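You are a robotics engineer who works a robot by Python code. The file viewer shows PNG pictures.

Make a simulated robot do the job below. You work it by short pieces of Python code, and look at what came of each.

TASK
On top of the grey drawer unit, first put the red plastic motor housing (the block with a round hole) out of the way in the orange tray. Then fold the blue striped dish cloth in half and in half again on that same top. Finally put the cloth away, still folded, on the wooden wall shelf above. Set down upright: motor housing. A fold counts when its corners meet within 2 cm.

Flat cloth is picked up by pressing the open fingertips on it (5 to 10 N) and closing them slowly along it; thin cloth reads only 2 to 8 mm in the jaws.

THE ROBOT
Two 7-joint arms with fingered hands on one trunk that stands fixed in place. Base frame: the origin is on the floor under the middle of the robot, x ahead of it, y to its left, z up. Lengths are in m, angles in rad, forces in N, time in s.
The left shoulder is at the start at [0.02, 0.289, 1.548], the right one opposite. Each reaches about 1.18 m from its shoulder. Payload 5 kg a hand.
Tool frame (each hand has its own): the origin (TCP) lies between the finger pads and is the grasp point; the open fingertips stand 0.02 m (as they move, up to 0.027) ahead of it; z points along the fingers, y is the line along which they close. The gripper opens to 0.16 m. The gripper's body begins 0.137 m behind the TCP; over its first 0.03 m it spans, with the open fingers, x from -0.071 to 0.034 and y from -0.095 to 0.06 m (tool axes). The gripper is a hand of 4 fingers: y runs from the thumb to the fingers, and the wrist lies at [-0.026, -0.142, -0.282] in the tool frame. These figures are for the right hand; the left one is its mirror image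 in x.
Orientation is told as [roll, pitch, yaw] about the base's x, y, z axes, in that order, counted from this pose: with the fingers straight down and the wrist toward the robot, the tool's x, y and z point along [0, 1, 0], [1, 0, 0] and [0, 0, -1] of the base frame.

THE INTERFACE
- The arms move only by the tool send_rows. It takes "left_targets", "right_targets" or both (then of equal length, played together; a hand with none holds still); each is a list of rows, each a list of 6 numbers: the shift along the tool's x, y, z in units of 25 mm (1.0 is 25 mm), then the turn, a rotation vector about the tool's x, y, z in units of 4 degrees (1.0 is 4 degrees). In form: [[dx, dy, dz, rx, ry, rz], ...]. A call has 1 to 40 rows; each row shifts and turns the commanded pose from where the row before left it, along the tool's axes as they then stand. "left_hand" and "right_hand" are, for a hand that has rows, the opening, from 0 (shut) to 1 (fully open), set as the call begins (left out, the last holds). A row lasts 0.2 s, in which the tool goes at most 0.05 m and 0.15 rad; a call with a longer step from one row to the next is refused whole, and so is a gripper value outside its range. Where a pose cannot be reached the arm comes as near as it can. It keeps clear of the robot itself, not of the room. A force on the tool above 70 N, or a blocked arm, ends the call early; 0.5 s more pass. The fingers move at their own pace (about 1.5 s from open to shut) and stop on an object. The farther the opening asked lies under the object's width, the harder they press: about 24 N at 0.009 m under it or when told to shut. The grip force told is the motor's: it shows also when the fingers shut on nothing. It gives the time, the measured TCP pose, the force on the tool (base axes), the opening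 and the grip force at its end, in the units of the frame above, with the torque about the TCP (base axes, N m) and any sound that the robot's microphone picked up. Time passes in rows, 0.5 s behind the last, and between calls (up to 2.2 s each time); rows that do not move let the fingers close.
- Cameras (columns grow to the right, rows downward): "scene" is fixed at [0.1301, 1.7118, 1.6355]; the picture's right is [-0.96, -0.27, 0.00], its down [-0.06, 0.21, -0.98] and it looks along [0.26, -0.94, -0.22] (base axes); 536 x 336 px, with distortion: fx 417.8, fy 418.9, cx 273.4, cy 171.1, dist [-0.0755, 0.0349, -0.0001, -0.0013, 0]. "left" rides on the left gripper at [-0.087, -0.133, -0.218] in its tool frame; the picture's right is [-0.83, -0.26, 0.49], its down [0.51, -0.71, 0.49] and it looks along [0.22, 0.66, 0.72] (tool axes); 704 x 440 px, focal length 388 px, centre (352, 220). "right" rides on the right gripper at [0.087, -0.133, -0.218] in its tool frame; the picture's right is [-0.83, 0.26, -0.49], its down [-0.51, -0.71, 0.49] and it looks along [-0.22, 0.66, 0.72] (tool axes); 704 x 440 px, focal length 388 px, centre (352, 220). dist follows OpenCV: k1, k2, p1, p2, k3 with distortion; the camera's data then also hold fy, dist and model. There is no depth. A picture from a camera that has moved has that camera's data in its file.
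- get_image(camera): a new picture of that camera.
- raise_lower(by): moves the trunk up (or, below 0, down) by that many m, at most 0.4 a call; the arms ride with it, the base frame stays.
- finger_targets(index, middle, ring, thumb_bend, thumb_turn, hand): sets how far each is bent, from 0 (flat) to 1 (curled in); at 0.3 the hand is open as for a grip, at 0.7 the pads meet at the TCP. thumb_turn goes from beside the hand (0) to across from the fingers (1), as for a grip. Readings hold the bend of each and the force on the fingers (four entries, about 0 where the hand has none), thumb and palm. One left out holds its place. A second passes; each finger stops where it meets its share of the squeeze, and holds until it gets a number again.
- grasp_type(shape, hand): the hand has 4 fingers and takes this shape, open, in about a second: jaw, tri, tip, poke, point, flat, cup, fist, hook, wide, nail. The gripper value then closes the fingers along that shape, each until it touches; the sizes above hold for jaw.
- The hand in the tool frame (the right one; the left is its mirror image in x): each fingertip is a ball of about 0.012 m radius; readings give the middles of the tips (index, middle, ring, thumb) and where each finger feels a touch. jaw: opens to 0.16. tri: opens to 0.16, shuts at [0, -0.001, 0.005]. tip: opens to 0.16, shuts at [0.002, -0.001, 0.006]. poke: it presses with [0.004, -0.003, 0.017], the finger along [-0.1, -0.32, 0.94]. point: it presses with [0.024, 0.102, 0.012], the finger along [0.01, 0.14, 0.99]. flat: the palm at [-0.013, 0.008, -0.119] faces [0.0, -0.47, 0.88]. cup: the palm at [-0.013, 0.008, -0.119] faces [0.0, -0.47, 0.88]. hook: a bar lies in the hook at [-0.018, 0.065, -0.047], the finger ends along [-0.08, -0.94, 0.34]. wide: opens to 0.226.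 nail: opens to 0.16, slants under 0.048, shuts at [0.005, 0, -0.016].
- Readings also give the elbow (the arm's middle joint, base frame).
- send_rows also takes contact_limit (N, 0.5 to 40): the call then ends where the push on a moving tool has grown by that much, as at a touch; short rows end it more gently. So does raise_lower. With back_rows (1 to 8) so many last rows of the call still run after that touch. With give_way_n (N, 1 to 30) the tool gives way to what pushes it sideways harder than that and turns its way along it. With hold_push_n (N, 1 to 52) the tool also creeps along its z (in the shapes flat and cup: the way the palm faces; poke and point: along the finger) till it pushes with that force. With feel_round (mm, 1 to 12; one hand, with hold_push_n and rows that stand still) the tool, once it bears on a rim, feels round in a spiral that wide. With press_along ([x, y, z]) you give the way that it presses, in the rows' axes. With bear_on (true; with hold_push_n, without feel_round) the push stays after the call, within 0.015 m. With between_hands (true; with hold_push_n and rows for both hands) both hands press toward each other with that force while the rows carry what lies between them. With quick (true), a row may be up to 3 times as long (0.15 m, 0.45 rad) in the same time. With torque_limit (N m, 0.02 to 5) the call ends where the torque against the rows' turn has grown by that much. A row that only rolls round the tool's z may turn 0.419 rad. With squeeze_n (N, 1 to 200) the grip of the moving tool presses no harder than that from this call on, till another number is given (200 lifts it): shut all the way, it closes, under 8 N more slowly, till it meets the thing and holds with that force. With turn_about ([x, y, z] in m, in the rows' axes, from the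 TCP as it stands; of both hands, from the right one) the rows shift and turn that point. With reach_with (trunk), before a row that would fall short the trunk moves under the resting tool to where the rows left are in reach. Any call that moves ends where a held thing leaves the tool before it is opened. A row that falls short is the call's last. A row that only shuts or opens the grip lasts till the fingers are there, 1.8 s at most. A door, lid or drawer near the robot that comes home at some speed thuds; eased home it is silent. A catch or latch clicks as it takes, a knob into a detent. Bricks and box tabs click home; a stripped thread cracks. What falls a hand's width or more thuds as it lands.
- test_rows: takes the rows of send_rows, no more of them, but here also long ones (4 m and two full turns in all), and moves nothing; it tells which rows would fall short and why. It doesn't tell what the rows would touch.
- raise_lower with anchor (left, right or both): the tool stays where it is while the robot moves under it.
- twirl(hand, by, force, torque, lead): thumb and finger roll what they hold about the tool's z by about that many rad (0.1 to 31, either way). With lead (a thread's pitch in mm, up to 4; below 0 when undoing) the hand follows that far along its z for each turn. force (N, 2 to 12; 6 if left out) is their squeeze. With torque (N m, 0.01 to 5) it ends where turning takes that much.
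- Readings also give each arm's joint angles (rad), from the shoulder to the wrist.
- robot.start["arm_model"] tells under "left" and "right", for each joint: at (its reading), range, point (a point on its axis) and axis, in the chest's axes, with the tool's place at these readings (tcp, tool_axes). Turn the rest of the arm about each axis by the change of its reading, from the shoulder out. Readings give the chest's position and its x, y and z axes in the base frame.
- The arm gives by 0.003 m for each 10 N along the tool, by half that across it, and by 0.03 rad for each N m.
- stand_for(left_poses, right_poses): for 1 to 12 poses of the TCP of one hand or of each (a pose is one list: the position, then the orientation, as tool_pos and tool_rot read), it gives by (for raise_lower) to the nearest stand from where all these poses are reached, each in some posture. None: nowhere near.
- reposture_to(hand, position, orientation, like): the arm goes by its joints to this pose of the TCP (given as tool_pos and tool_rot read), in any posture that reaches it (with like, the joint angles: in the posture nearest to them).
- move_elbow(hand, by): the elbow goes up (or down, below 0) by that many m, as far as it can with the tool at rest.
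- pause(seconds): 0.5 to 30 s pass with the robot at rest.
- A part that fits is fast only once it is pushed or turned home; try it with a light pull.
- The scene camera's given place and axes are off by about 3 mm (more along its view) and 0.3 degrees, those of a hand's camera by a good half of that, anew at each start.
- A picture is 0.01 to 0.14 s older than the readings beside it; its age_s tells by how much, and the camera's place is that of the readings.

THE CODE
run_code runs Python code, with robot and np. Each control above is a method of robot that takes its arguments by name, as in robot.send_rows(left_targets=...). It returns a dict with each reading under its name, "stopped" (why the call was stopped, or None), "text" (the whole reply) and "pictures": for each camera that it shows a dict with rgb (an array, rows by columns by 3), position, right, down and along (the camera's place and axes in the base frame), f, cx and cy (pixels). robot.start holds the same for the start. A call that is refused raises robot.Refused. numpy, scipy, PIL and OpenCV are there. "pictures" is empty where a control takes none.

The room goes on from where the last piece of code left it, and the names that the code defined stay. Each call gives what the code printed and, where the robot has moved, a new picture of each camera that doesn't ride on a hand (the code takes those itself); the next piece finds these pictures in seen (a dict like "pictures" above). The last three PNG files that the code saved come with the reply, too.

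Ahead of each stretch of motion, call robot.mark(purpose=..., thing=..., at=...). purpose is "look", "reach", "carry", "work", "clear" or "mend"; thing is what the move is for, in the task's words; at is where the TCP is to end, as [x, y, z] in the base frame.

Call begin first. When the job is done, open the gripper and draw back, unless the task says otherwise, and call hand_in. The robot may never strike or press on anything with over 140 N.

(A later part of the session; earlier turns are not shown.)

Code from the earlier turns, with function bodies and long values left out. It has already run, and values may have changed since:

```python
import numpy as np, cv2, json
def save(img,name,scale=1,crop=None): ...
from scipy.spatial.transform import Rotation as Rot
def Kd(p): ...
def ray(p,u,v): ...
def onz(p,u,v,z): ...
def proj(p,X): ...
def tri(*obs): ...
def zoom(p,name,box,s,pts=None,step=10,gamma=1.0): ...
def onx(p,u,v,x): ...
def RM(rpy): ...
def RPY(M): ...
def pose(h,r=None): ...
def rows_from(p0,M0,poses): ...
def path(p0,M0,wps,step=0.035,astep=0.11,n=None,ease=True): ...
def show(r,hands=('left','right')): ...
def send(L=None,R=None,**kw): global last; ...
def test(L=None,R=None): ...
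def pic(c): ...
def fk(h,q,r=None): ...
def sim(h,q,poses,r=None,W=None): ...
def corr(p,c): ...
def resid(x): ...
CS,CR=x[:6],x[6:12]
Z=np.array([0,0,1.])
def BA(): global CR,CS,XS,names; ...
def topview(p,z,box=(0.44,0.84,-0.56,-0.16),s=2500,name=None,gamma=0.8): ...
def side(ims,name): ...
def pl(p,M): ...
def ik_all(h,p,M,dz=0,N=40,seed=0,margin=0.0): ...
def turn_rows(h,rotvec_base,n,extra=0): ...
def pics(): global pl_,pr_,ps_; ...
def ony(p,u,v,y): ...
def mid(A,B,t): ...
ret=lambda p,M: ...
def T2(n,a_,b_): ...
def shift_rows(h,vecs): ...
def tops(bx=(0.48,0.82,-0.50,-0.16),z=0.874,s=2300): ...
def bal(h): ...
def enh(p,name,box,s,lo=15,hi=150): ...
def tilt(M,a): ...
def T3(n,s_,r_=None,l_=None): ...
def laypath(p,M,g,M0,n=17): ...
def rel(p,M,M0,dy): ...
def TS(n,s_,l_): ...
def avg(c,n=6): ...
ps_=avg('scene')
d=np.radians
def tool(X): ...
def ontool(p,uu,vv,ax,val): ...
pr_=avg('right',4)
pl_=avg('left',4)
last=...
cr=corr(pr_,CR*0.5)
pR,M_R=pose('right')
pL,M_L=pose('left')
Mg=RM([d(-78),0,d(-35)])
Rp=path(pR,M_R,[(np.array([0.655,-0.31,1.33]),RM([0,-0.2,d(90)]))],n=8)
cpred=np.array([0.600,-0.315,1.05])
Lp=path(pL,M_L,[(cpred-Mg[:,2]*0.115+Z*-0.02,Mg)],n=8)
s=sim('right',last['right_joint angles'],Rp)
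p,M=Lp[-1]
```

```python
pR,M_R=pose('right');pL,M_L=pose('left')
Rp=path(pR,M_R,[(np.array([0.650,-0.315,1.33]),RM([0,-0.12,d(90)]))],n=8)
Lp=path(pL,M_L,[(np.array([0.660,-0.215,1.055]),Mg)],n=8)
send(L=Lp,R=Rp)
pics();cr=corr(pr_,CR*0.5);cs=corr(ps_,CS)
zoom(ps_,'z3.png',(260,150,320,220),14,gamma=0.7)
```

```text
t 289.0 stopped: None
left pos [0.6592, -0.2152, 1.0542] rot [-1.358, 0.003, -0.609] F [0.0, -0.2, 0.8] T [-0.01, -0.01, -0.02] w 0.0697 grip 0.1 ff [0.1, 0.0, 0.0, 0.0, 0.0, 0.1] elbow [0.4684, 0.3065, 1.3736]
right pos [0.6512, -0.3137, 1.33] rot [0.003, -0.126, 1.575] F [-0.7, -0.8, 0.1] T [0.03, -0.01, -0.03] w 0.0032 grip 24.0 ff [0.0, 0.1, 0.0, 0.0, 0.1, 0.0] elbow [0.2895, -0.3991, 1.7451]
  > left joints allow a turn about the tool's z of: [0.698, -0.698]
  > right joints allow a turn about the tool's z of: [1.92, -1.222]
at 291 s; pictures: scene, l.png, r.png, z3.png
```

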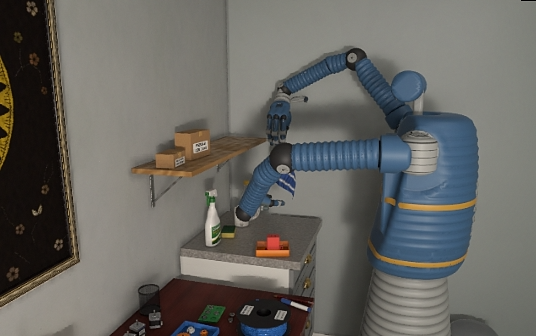

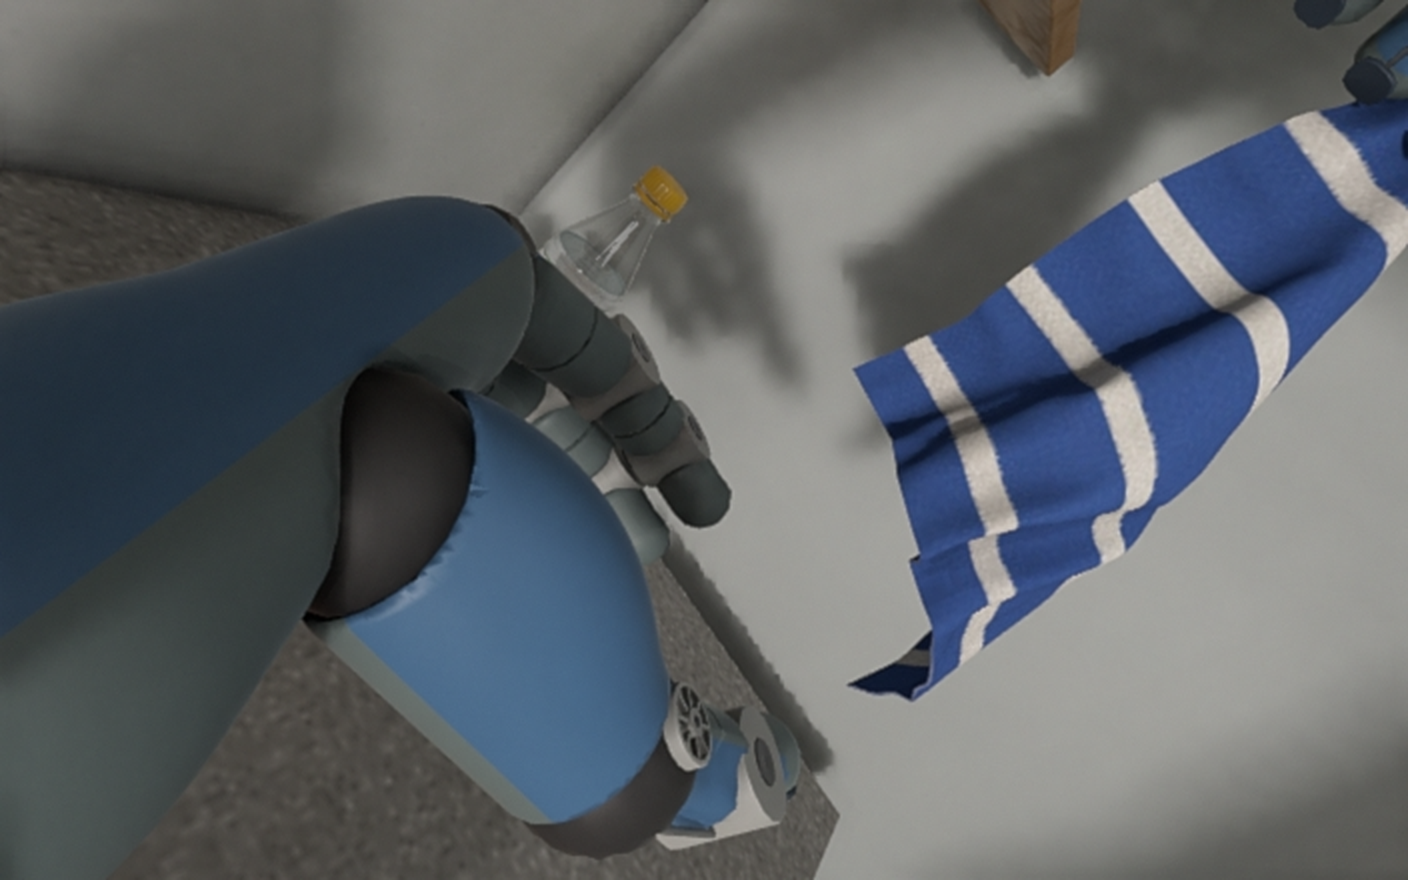

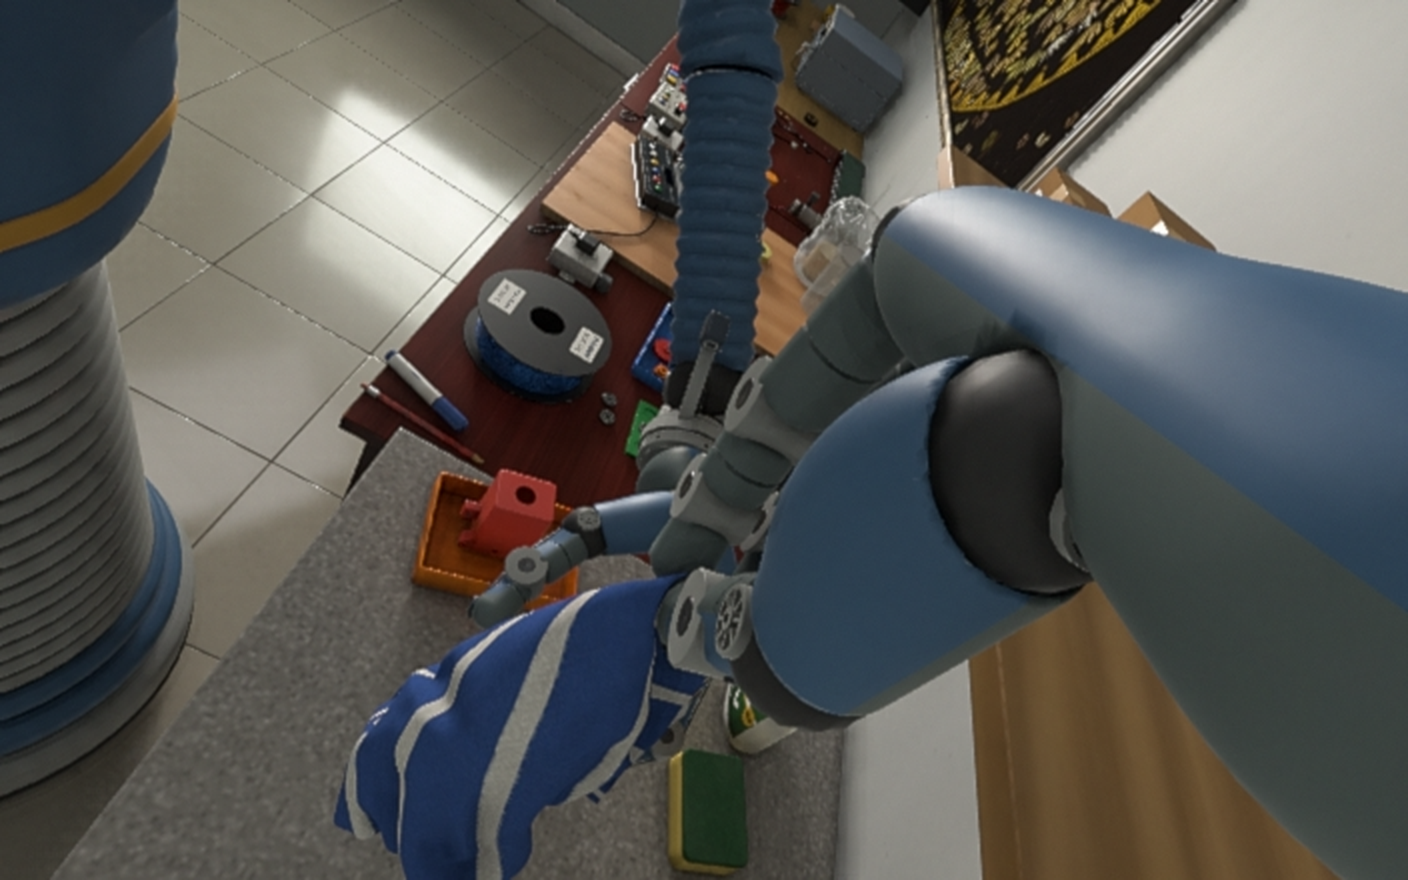

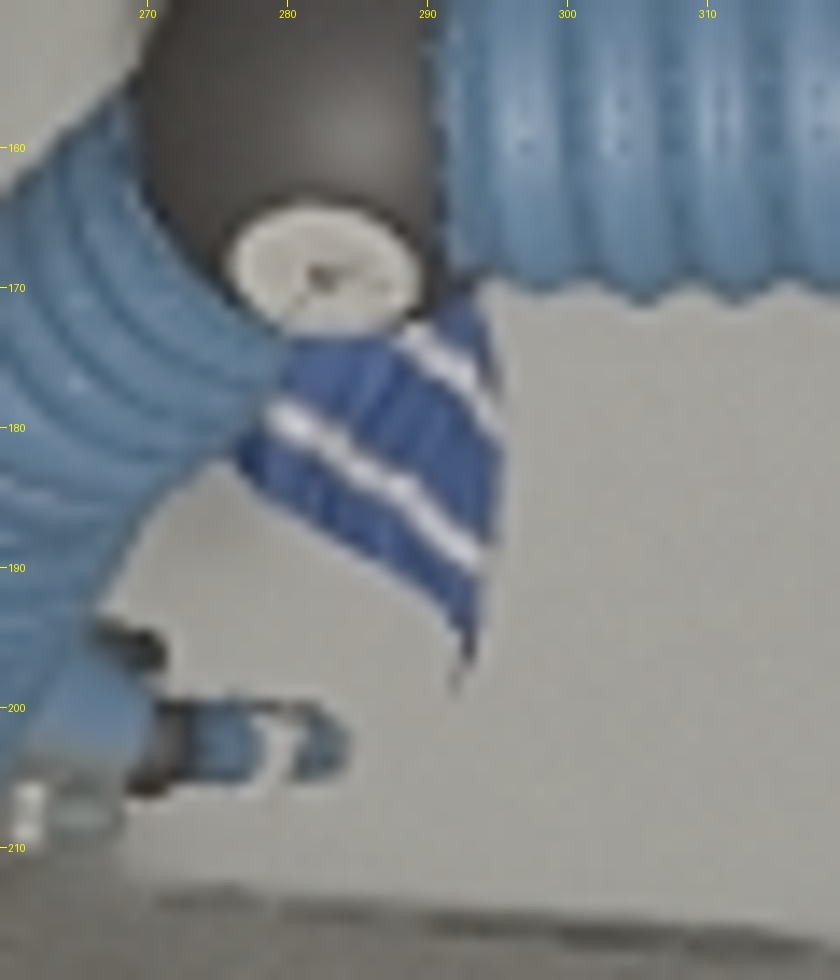

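```python
pics();cr=corr(pr_,CR*0.5);cs=corr(ps_,CS)
zoom(pl_,'z1.png',(410,270,520,360),10,gamma=0.5)
zoom(ps_,'z3.png',(275,175,305,210),28,gamma=0.7)
pL,M_L=pose('left')
print([proj(cs,pL+M_L@np.array(t)) for t in last['left_fingertips']])
for y in (-0.29,-0.31,-0.33,-0.35,-0.37): X=ony(pl_,424,343,y);print(X,proj(cs,X),proj(cr,X))
```

```text
[array([[269.1406, 196.5063]]), array([[268.1141, 201.9429]]), array([[266.3822, 207.5894]]), array([[281.2354, 202.5439]])]
[ 0.5983 -0.29    1.047 ] [[289.3305 198.7047]] [[194.6963 370.759 ]]
[ 0.5941 -0.31    1.0381] [[291.0056 199.4002]] [[180.5412 388.1735]]
[ 0.5899 -0.33    1.0291] [[292.6501 200.083 ]] [[165.727  406.3989]]
[ 0.5857 -0.35    1.0202] [[294.2649 200.7534]] [[150.2063 425.4934]]
[ 0.5815 -0.37    1.0113] [[295.8507 201.4117]] [[133.9274 445.5207]]
at 294 s; pictures: r.png, z1.png, z3.png
```

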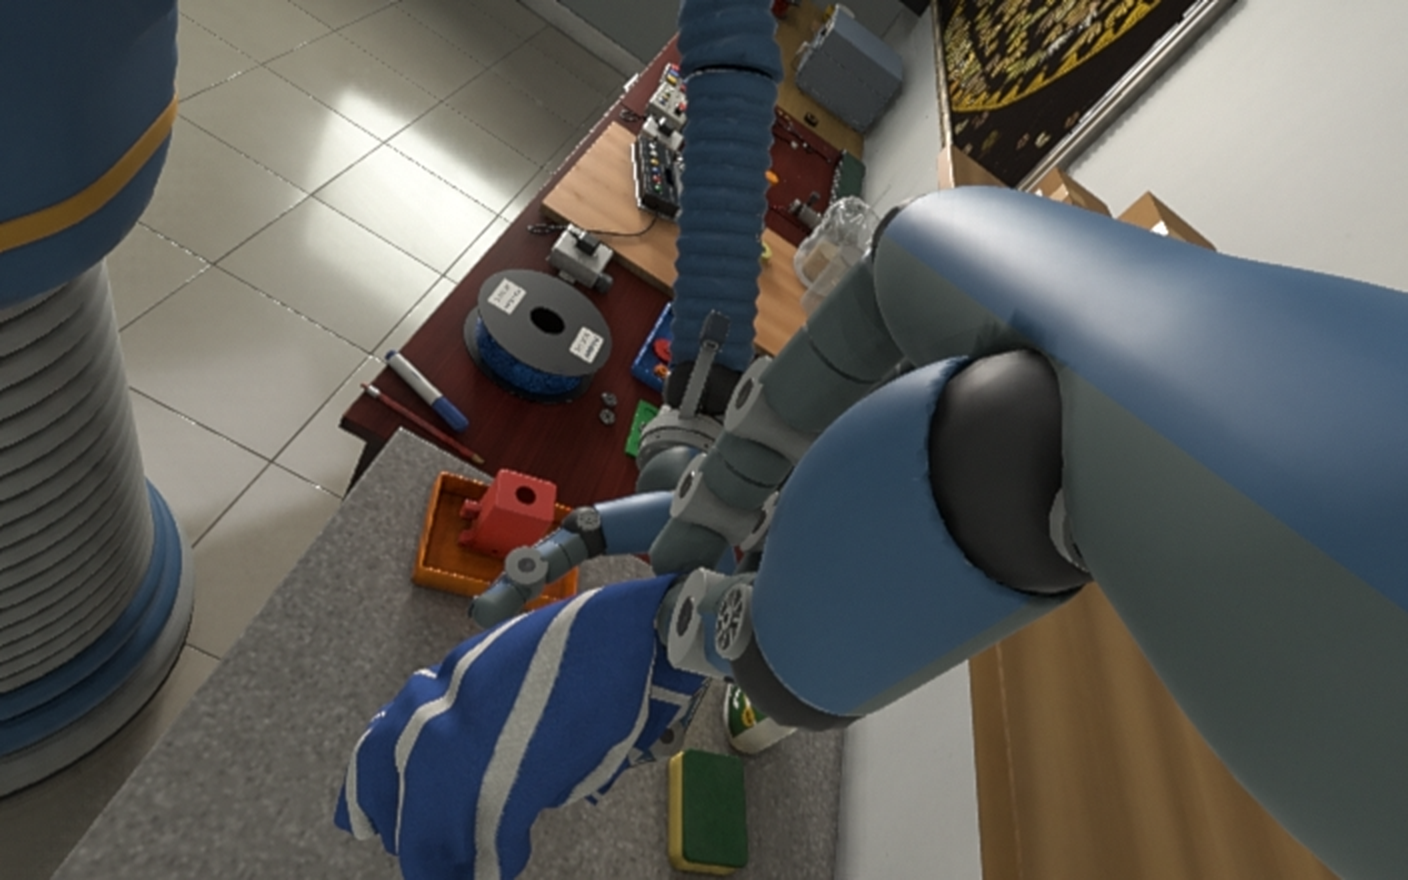

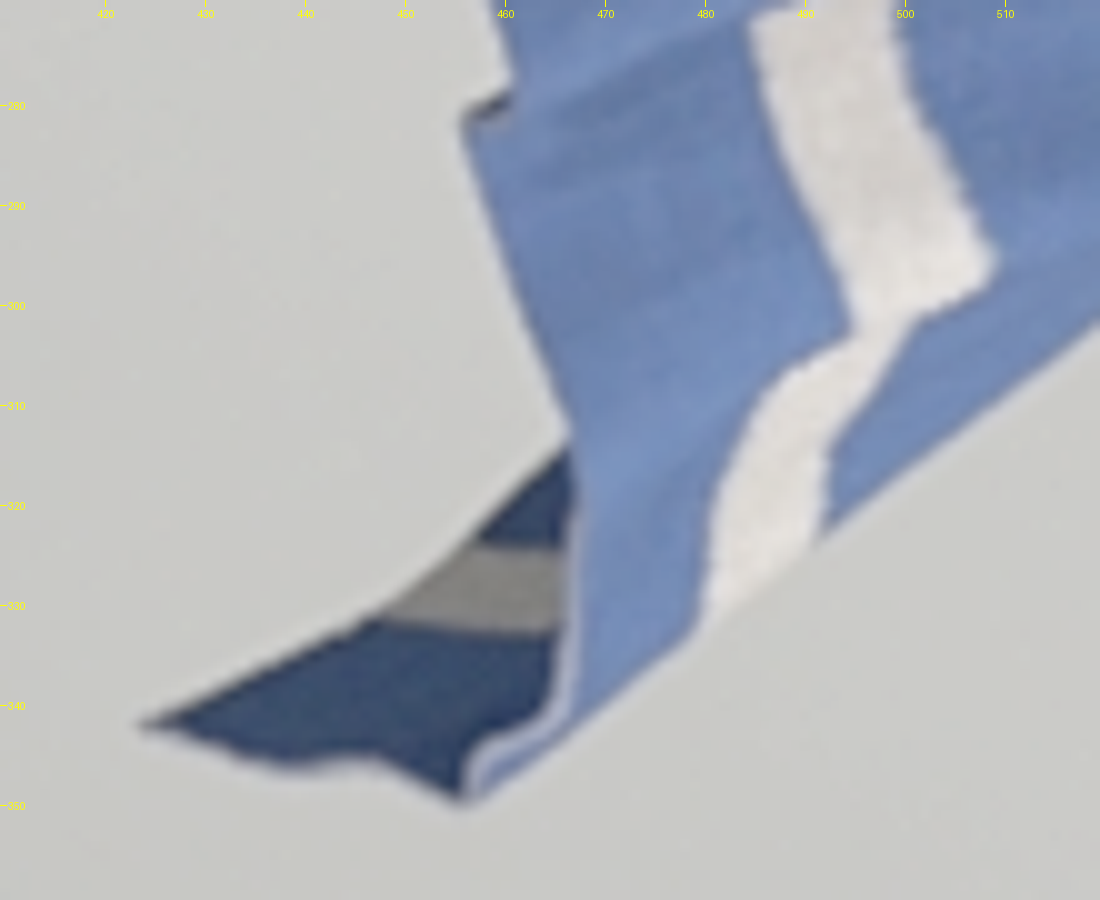

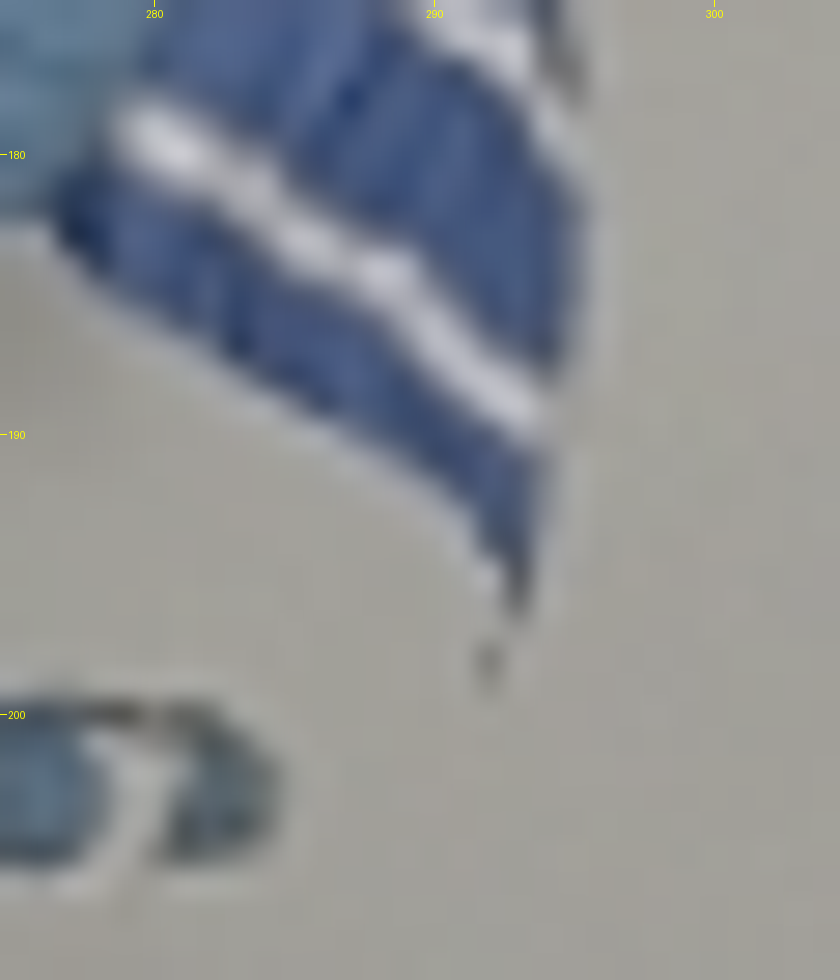

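```python
pics()
cr=corr(pr_,CR*0.5);cs=corr(ps_,CS)
zoom(ps_,'s.png',(220,40,380,260),5)
for h in ('left','right'):
    p,M=pose(h);print(h,p.round(4),np.round(RPY(M),3),last[h+'_joint angles'])
print(last['text'][:3000])
```

```text
left [ 0.6592 -0.2152  1.0542] [-1.358  0.003 -0.609] [1.569, 0.084, 0.677, 1.124, -2.063, 0.85, 2.077]
right [ 0.6512 -0.3137  1.33  ] [ 0.003 -0.126  1.575] [2.557, 0.234, -0.166, 1.396, -2.494, 1.4, 1.101]
time_s: 289.0
left_tool_pos: [0.6592, -0.2152, 1.0542]
left_tool_rot: [-1.358, 0.003, -0.609]
left_force: [0.0, -0.2, 0.8]
left_wrist_torque: [-0.01, -0.01, -0.02]
left_width: 0.0697
left_finger_force: 0.1
left_shape: jaw
left_bend: [0.52, 0.52, 0.52, 0.55, 1.0]
left_finger forces: [0.1, 0.0, 0.0, 0.0, 0.0, 0.1]
left_fingertips: [[-0.0098, 0.0476, 0.006], [0.0185, 0.0487, 0.0061], [0.048, 0.0495, 0.0015], [-0.0003, -0.0498, 0.005]]
left_joint angles: [1.569, 0.084, 0.677, 1.124, -2.063, 0.85, 2.077]
left_elbow: [0.4684, 0.3065, 1.3736]
right_tool_pos: [0.6512, -0.3137, 1.33]
right_tool_rot: [0.003, -0.126, 1.575]
right_force: [-0.7, -0.8, 0.1]
right_wrist_torque: [0.03, -0.01, -0.03]
right_width: 0.0032
right_finger_force: 24.0
right_shape: jaw
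right_bend: [0.69, 0.71, 0.71, 0.71, 1.0]
right_finger forces: [0.0, 0.1, 0.0, 0.0, 0.1, 0.0]
right_fingertips: [[0.011, 0.014, 0.0056], [-0.0189, 0.0091, 0.0043], [-0.0479, 0.0081, 0.0], [0.0015, -0.0076, 0.0019]]
right_joint angles: [2.557, 0.234, -0.166, 1.396, -2.494, 1.4, 1.101]
right_elbow: [0.2895, -0.3991, 1.7451]
left joints allow a turn about the tool's z of: [0.698, -0.698]
right joints allow a turn about the tool's z of: [1.92, -1.222]
trunk travel left (down, up): [-0.404, 0.286]
chest position: [0.0126, -0.0034, 1.4006]
chest axes: [[1.0, 0.0, -0.0087], [0.0, 1.0, 0.0021], [0.0087, -0.0021, 1.0]]
at 298 s; pictures: l.png, r.png, s.png
```

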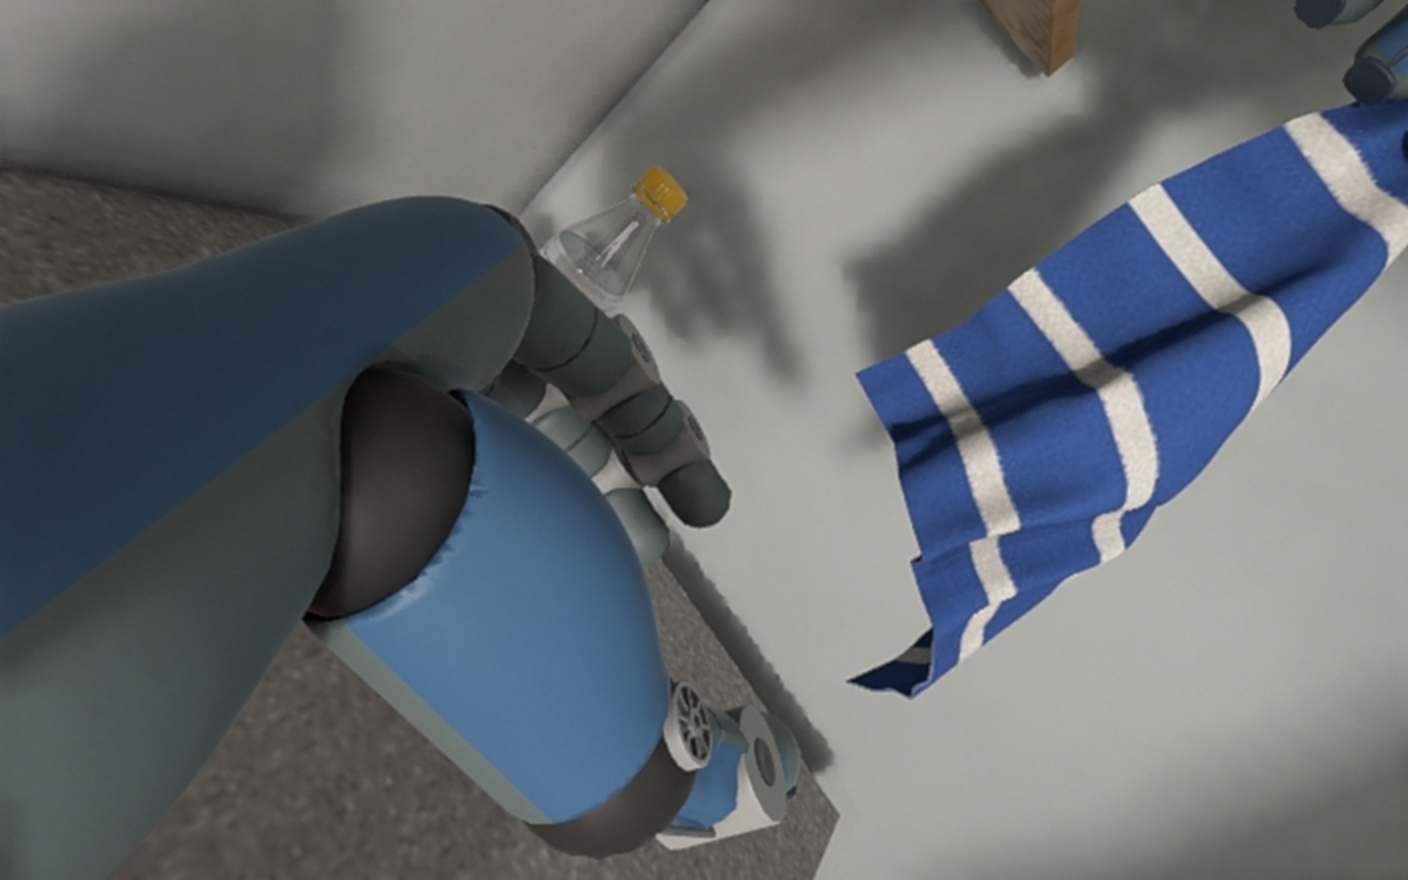

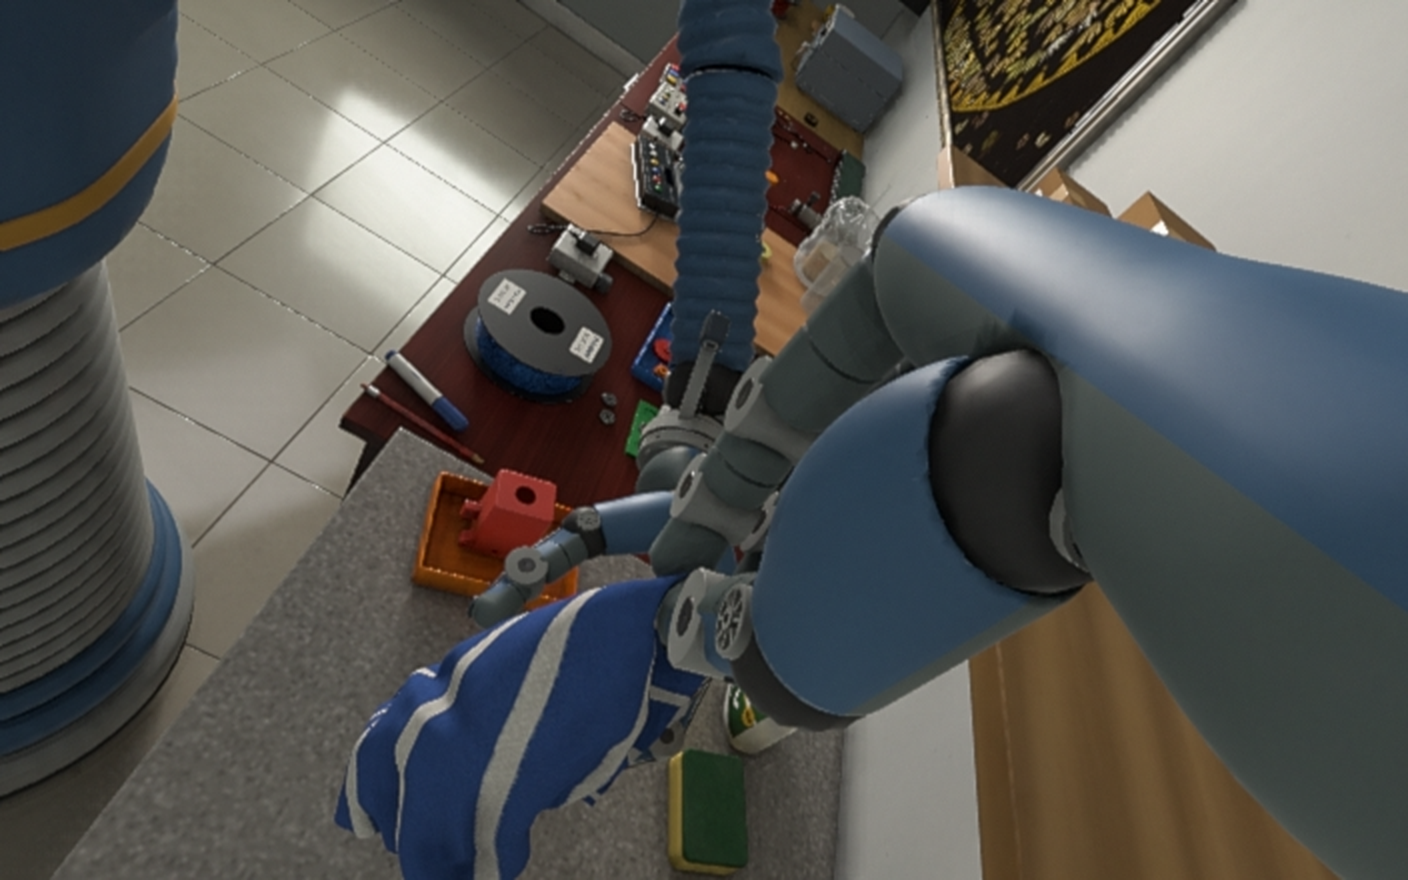

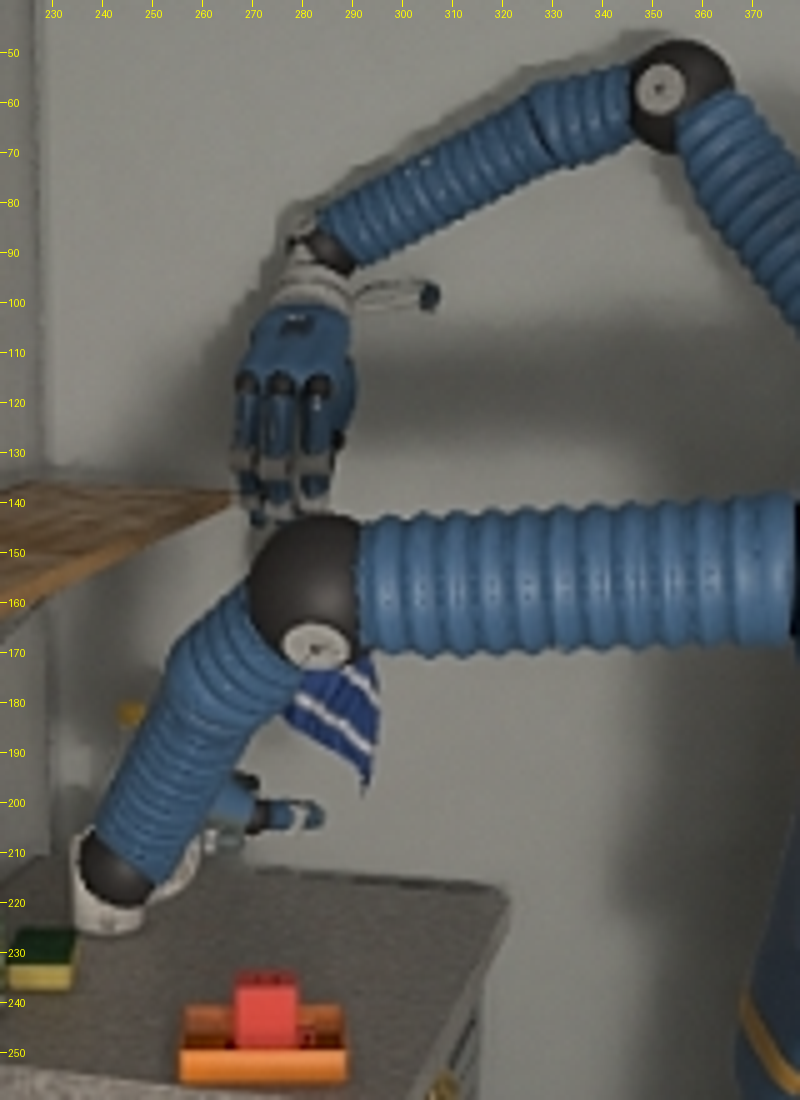

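```python
zoom(pr_,'a.png',(150,270,400,440),5)
zoom(pl_,'b.png',(400,20,704,370),3)
print(pl_['position'],pr_['position'])
```

```text
[0.6639 0.0209 1.1854] [ 0.5658 -0.473   1.5303]
at 298 s; pictures: a.png, b.png
```

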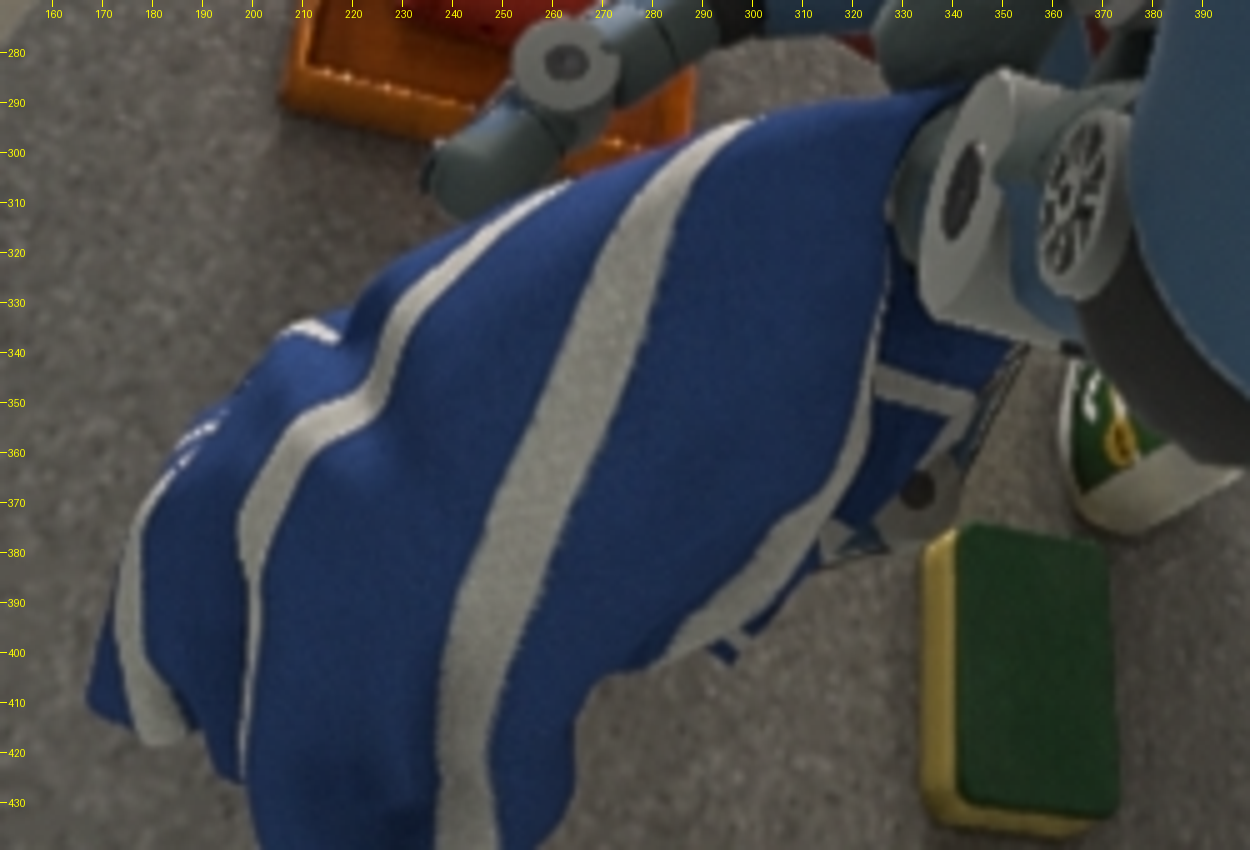

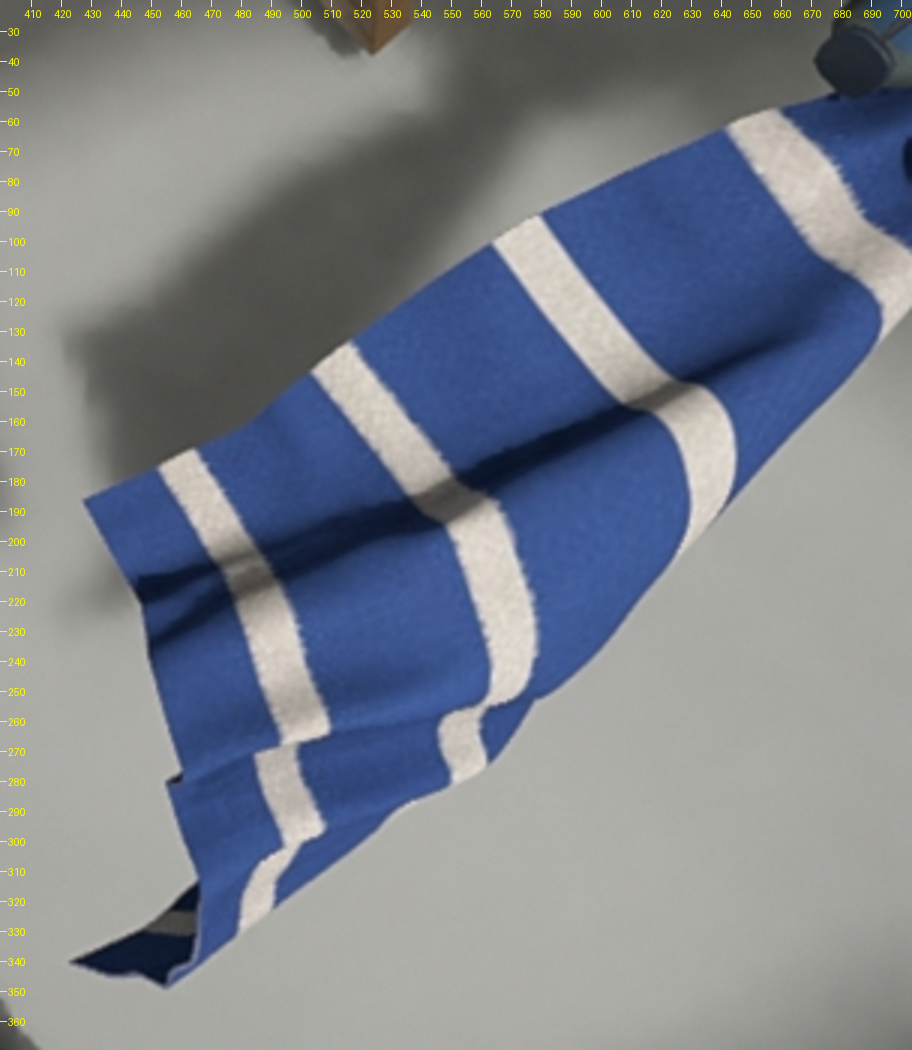

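```python
C1=T2('C1',(296,402),(427,186))
S1=T2('s1 edge',(298,397.5),(458,172))
S2=T2('s2 edge',(316,378),(510,138))
S3=T2('s3 edge',(344,351),(571,95))
print(proj(cs,C1),proj(cs,S2))
print(np.linalg.norm(C1-S1),np.linalg.norm(S1-S2),np.linalg.norm(S2-S3))
for (u,v_) in [(445,212),(449,240),(461,278),(455,280),(466,312),(464,342),(455,348)]:
    print((u,v_),[ony(pl_,u,v_,y).round(3) for y in (-0.27,-0.30,-0.33)])
for (u,v_) in [(427,186),(458,172),(510,138),(571,95),(650,58)]:
    print((u,v_),[ony(pl_,u,v_,y).round(3) for y in (-0.27,-0.30,-0.33)])
zoom(ps_,'s.png',(260,150,310,210),16,step=5)
```

```text
C1 [ 0.7017 -0.3071  1.1268] [0.0002, 0.0002]
s1 edge [ 0.6945 -0.313   1.1528] [0.001, 0.001]
s2 edge [ 0.69   -0.3101  1.1994] [0.001, 0.001]
s3 edge [ 0.6882 -0.3027  1.2483] [0.0006, 0.0006]
[[270.7601 181.3839]] [[273.1314 167.5795]]
0.02760646103199287 0.04698928177710206 0.04944343674767727
(445, 212) [array([ 0.674, -0.27 ,  1.132]), array([ 0.675, -0.3  ,  1.127]), array([ 0.676, -0.33 ,  1.121])]
(449, 240) [array([ 0.656, -0.27 ,  1.122]), array([ 0.655, -0.3  ,  1.115]), array([ 0.654, -0.33 ,  1.108])]
(461, 278) [array([ 0.628, -0.27 ,  1.111]), array([ 0.625, -0.3  ,  1.104]), array([ 0.621, -0.33 ,  1.096])]
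(455, 280) [array([ 0.629, -0.27 ,  1.107]), array([ 0.626, -0.3  ,  1.099]), array([ 0.622, -0.33 ,  1.09 ])]
(466, 312) [array([ 0.606, -0.27 ,  1.098]), array([ 0.6  , -0.3  ,  1.089]), array([ 0.594, -0.33 ,  1.081])]
(464, 342) [array([ 0.588, -0.27 ,  1.083]), array([ 0.58 , -0.3  ,  1.072]), array([ 0.572, -0.33 ,  1.062])]
(455, 348) [array([ 0.588, -0.27 ,  1.074]), array([ 0.58 , -0.3  ,  1.063]), array([ 0.572, -0.33 ,  1.051])]
(427, 186) [array([ 0.698, -0.27 ,  1.133]), array([ 0.701, -0.3  ,  1.128]), array([ 0.705, -0.33 ,  1.123])]
(458, 172) [array([ 0.691, -0.27 ,  1.157]), array([ 0.694, -0.3  ,  1.154]), array([ 0.697, -0.33 ,  1.151])]
(510, 138) [array([ 0.688, -0.27 ,  1.198]), array([ 0.69 , -0.3  ,  1.199]), array([ 0.693, -0.33 ,  1.201])]
(571, 95) [array([ 0.685, -0.27 ,  1.242]), array([ 0.687, -0.3  ,  1.247]), array([ 0.69 , -0.33 ,  1.253])]
(650, 58) [array([ 0.674, -0.27 ,  1.284]), array([ 0.675, -0.3  ,  1.295]), array([ 0.676, -0.33 ,  1.305])]
at 298 s; pictures: s.png
```

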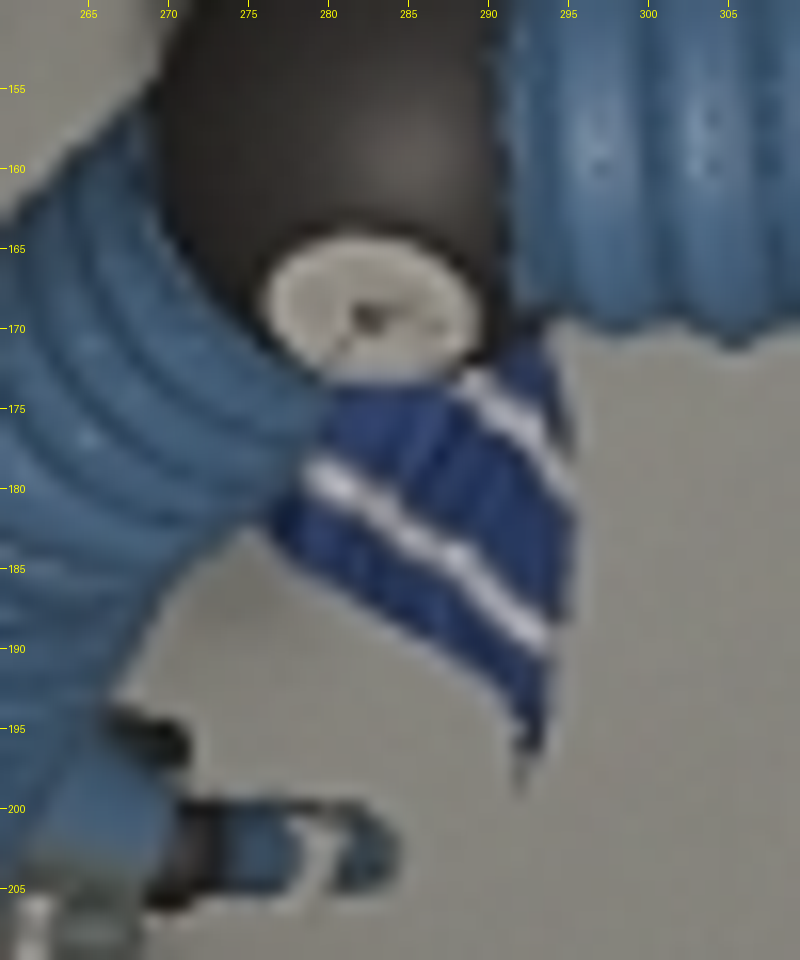

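```python
def pn(c,a,b):
    n=np.cross(ray(c,*a)[1],ray(c,*b)[1]);return n/np.linalg.norm(n)
def ldir(ra,rb,la,lb):
    t=np.cross(pn(cr,ra,rb),pn(pl_,la,lb));t/=np.linalg.norm(t)
    if t[0]<0:t=-t
    return t.round(3),round(float(np.degrees(np.arctan2(t[1],t[0]))),1)
ra=avg('right',6); la=avg('left',6)
zoom(ra,'a.png',(275,325,365,415),11,gamma=0.6,step=5)
zoom(la,'b.png',(415,120,565,290),6,gamma=0.6)
print(ldir((344,351),(324,345),(571,95),(618,152)))
print(ldir((296,402),(290,398.5),(427,186),(445,212)))
```

```text
(array([0.984, 0.181, 0.005]), 10.4)
(array([ 0.994, -0.106,  0.04 ]), -6.1)
at 305 s; pictures: a.png, b.png
```

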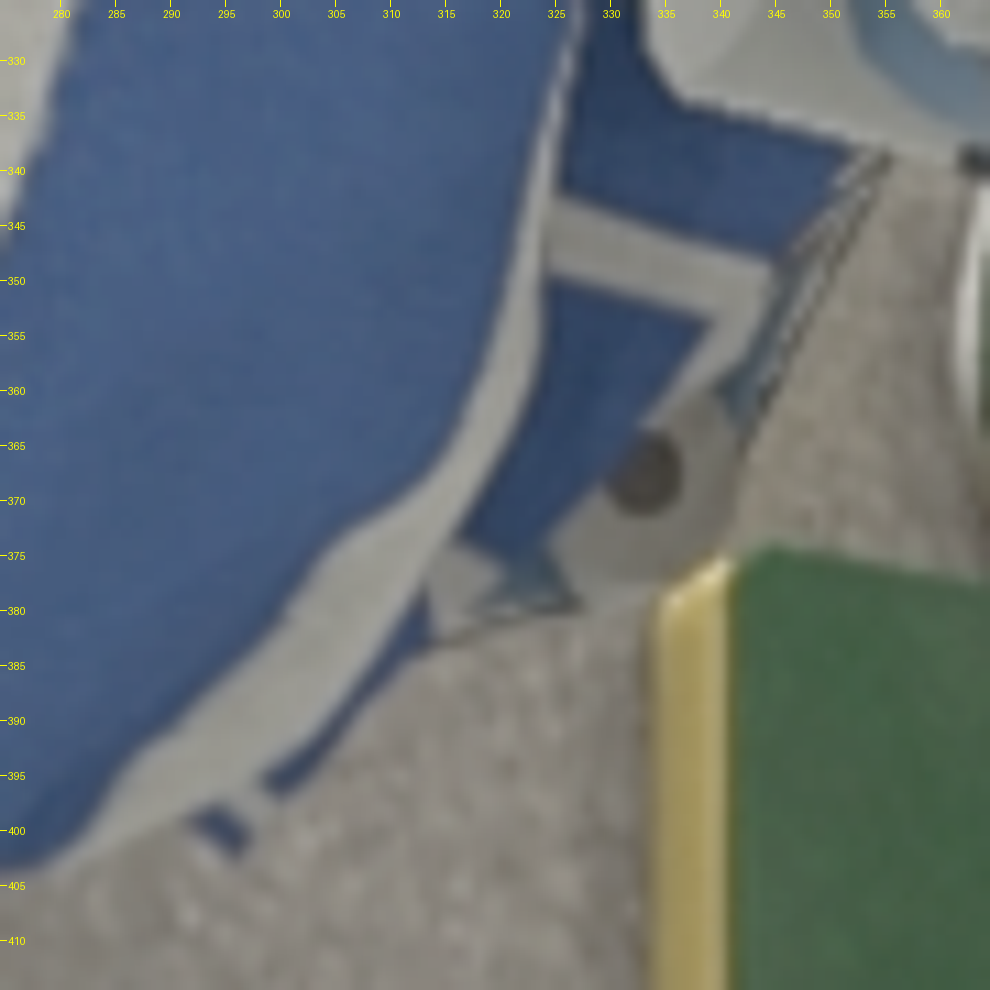

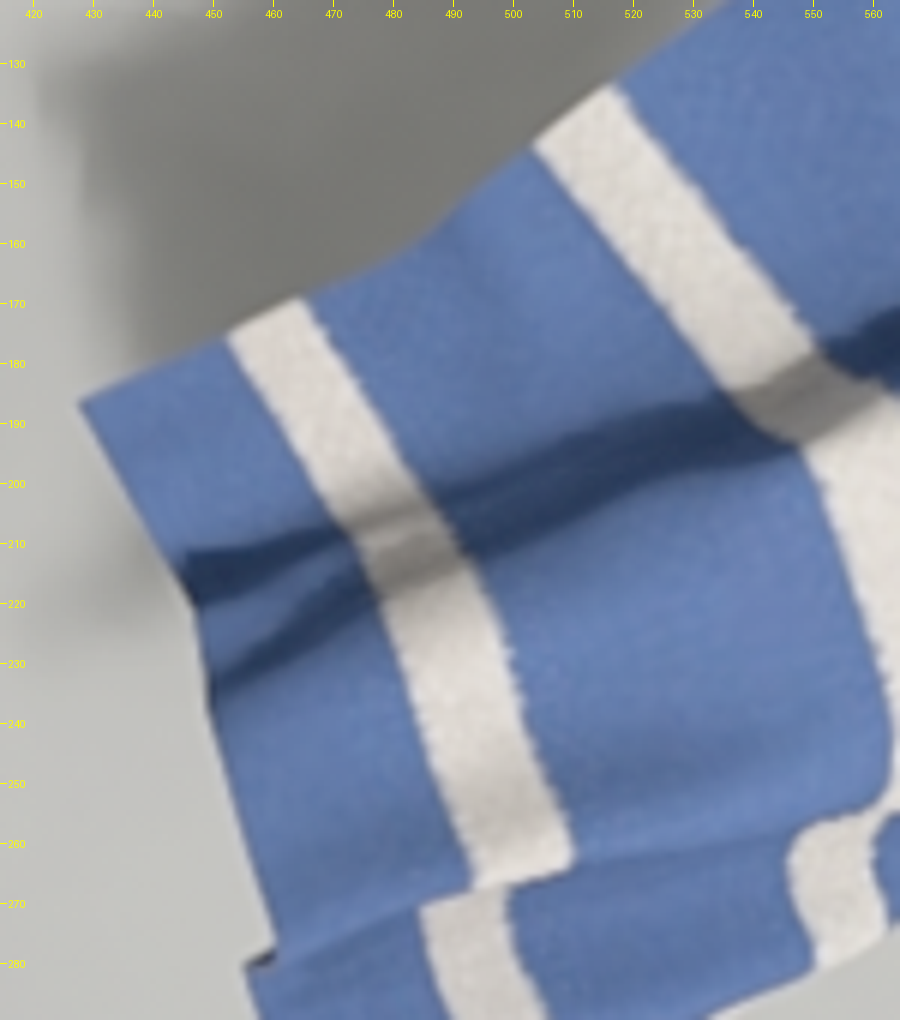

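```python
pR,MR=pose('right');pL,ML=pose('left')
MR2=Rot.from_rotvec([0,0,d(40)]).as_matrix()@MR
n=14
R=path(pR,MR,[((0.622,-0.314,1.33),MR2)],n=n)
L=path(pL,ML,[((0.685,-0.222,1.11),Mg),((0.682,-0.238,1.165),Mg)],n=n)
test(L=L,R=R)
for h,P in (('left',L),('right',R)):
    o=sim(h,last[h+'_joint angles'],P);print(h,o[-1][0].round(2),o[-1][1].round(3))
print([j['range'] for j in robot.start['arm_model']['left']['joints']] if 'joints' in robot.start['arm_model']['left'] else robot.start['arm_model']['left'].keys())
```

```text
every row is in reach
left fingertips at the last pose, as now bent (base frame): [[0.717, -0.271, 1.174], [0.72, -0.266, 1.146], [0.727, -0.258, 1.118], [0.638, -0.212, 1.164]]
right fingertips at the last pose, as now bent (base frame): [[0.604, -0.311, 1.325], [0.629, -0.295, 1.327], [0.653, -0.278, 1.33], [0.626, -0.322, 1.327]]
left [ 1.72  0.05  0.68  1.12 -2.06  0.84  2.24] [0.468 0.289 1.44 ]
right [ 2.35  0.21 -0.01  1.08 -2.77  1.84  0.75] [ 0.356 -0.382  1.685]
dict_keys(['at', 'range', 'point', 'axis', 'slides', 'tcp', 'tool_axes'])
at 308 s; pictures: scene
```

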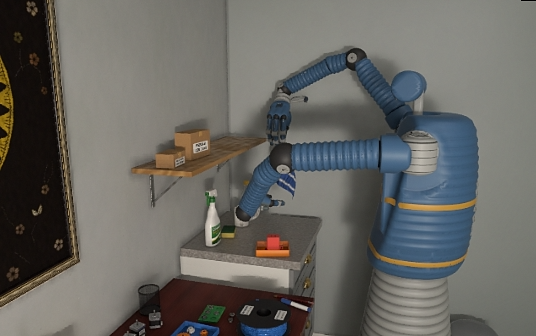

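```python
print(robot.start['arm_model']['left']['range'],robot.start['arm_model']['right']['range'])
robot.mark(purpose='mend',thing='blue striped dish cloth',at=[0.682,-0.238,1.165])
r=send(L=L,R=R,left_hand=0.35);print(r['stopped'])
robot.pause(seconds=1.5)
pics();cr=corr(pr_,CR*0.5);cs=corr(ps_,CS)
```

```text
[[-1.15192, 2.96706], [-0.40143, 2.56563], [-2.56563, 2.56563], [0.03491, 2.51327], [-2.86234, 2.86234], [-2.00713, 2.00713], [-3.00197, 3.00197]] [[-1.15192, 2.96706], [-0.40143, 2.56563], [-2.56563, 2.56563], [0.03491, 2.51327], [-2.86234, 2.86234], [-2.00713, 2.00713], [-3.00197, 3.00197]]
t 312.8 stopped: None
left pos [0.6809, -0.2359, 1.1651] rot [-1.363, -0.002, -0.608] F [-0.2, 1.2, 0.3] T [-0.02, 0.01, 0.04] w 0.0575 grip 0.1 ff [0.0, 0.0, 0.0, 0.1, 0.0, 0.0] elbow [0.4648, 0.2999, 1.4482]
right pos [0.6208, -0.3146, 1.3294] rot [0.002, -0.122, 2.27] F [-0.1, -0.4, 0.4] T [-0.01, 0.03, 0.0] w 0.0033 grip 23.9 ff [0.0, 0.1, 0.0, 0.0, 0.0, 0.0] elbow [0.3449, -0.3618, 1.7006]
  > left joints allow a turn about the tool's z of: [0.698, -0.698]
  > right joints allow a turn about the tool's z of: [2.618, -0.349]
None
at 316 s; pictures: scene, l.png, r.png
```

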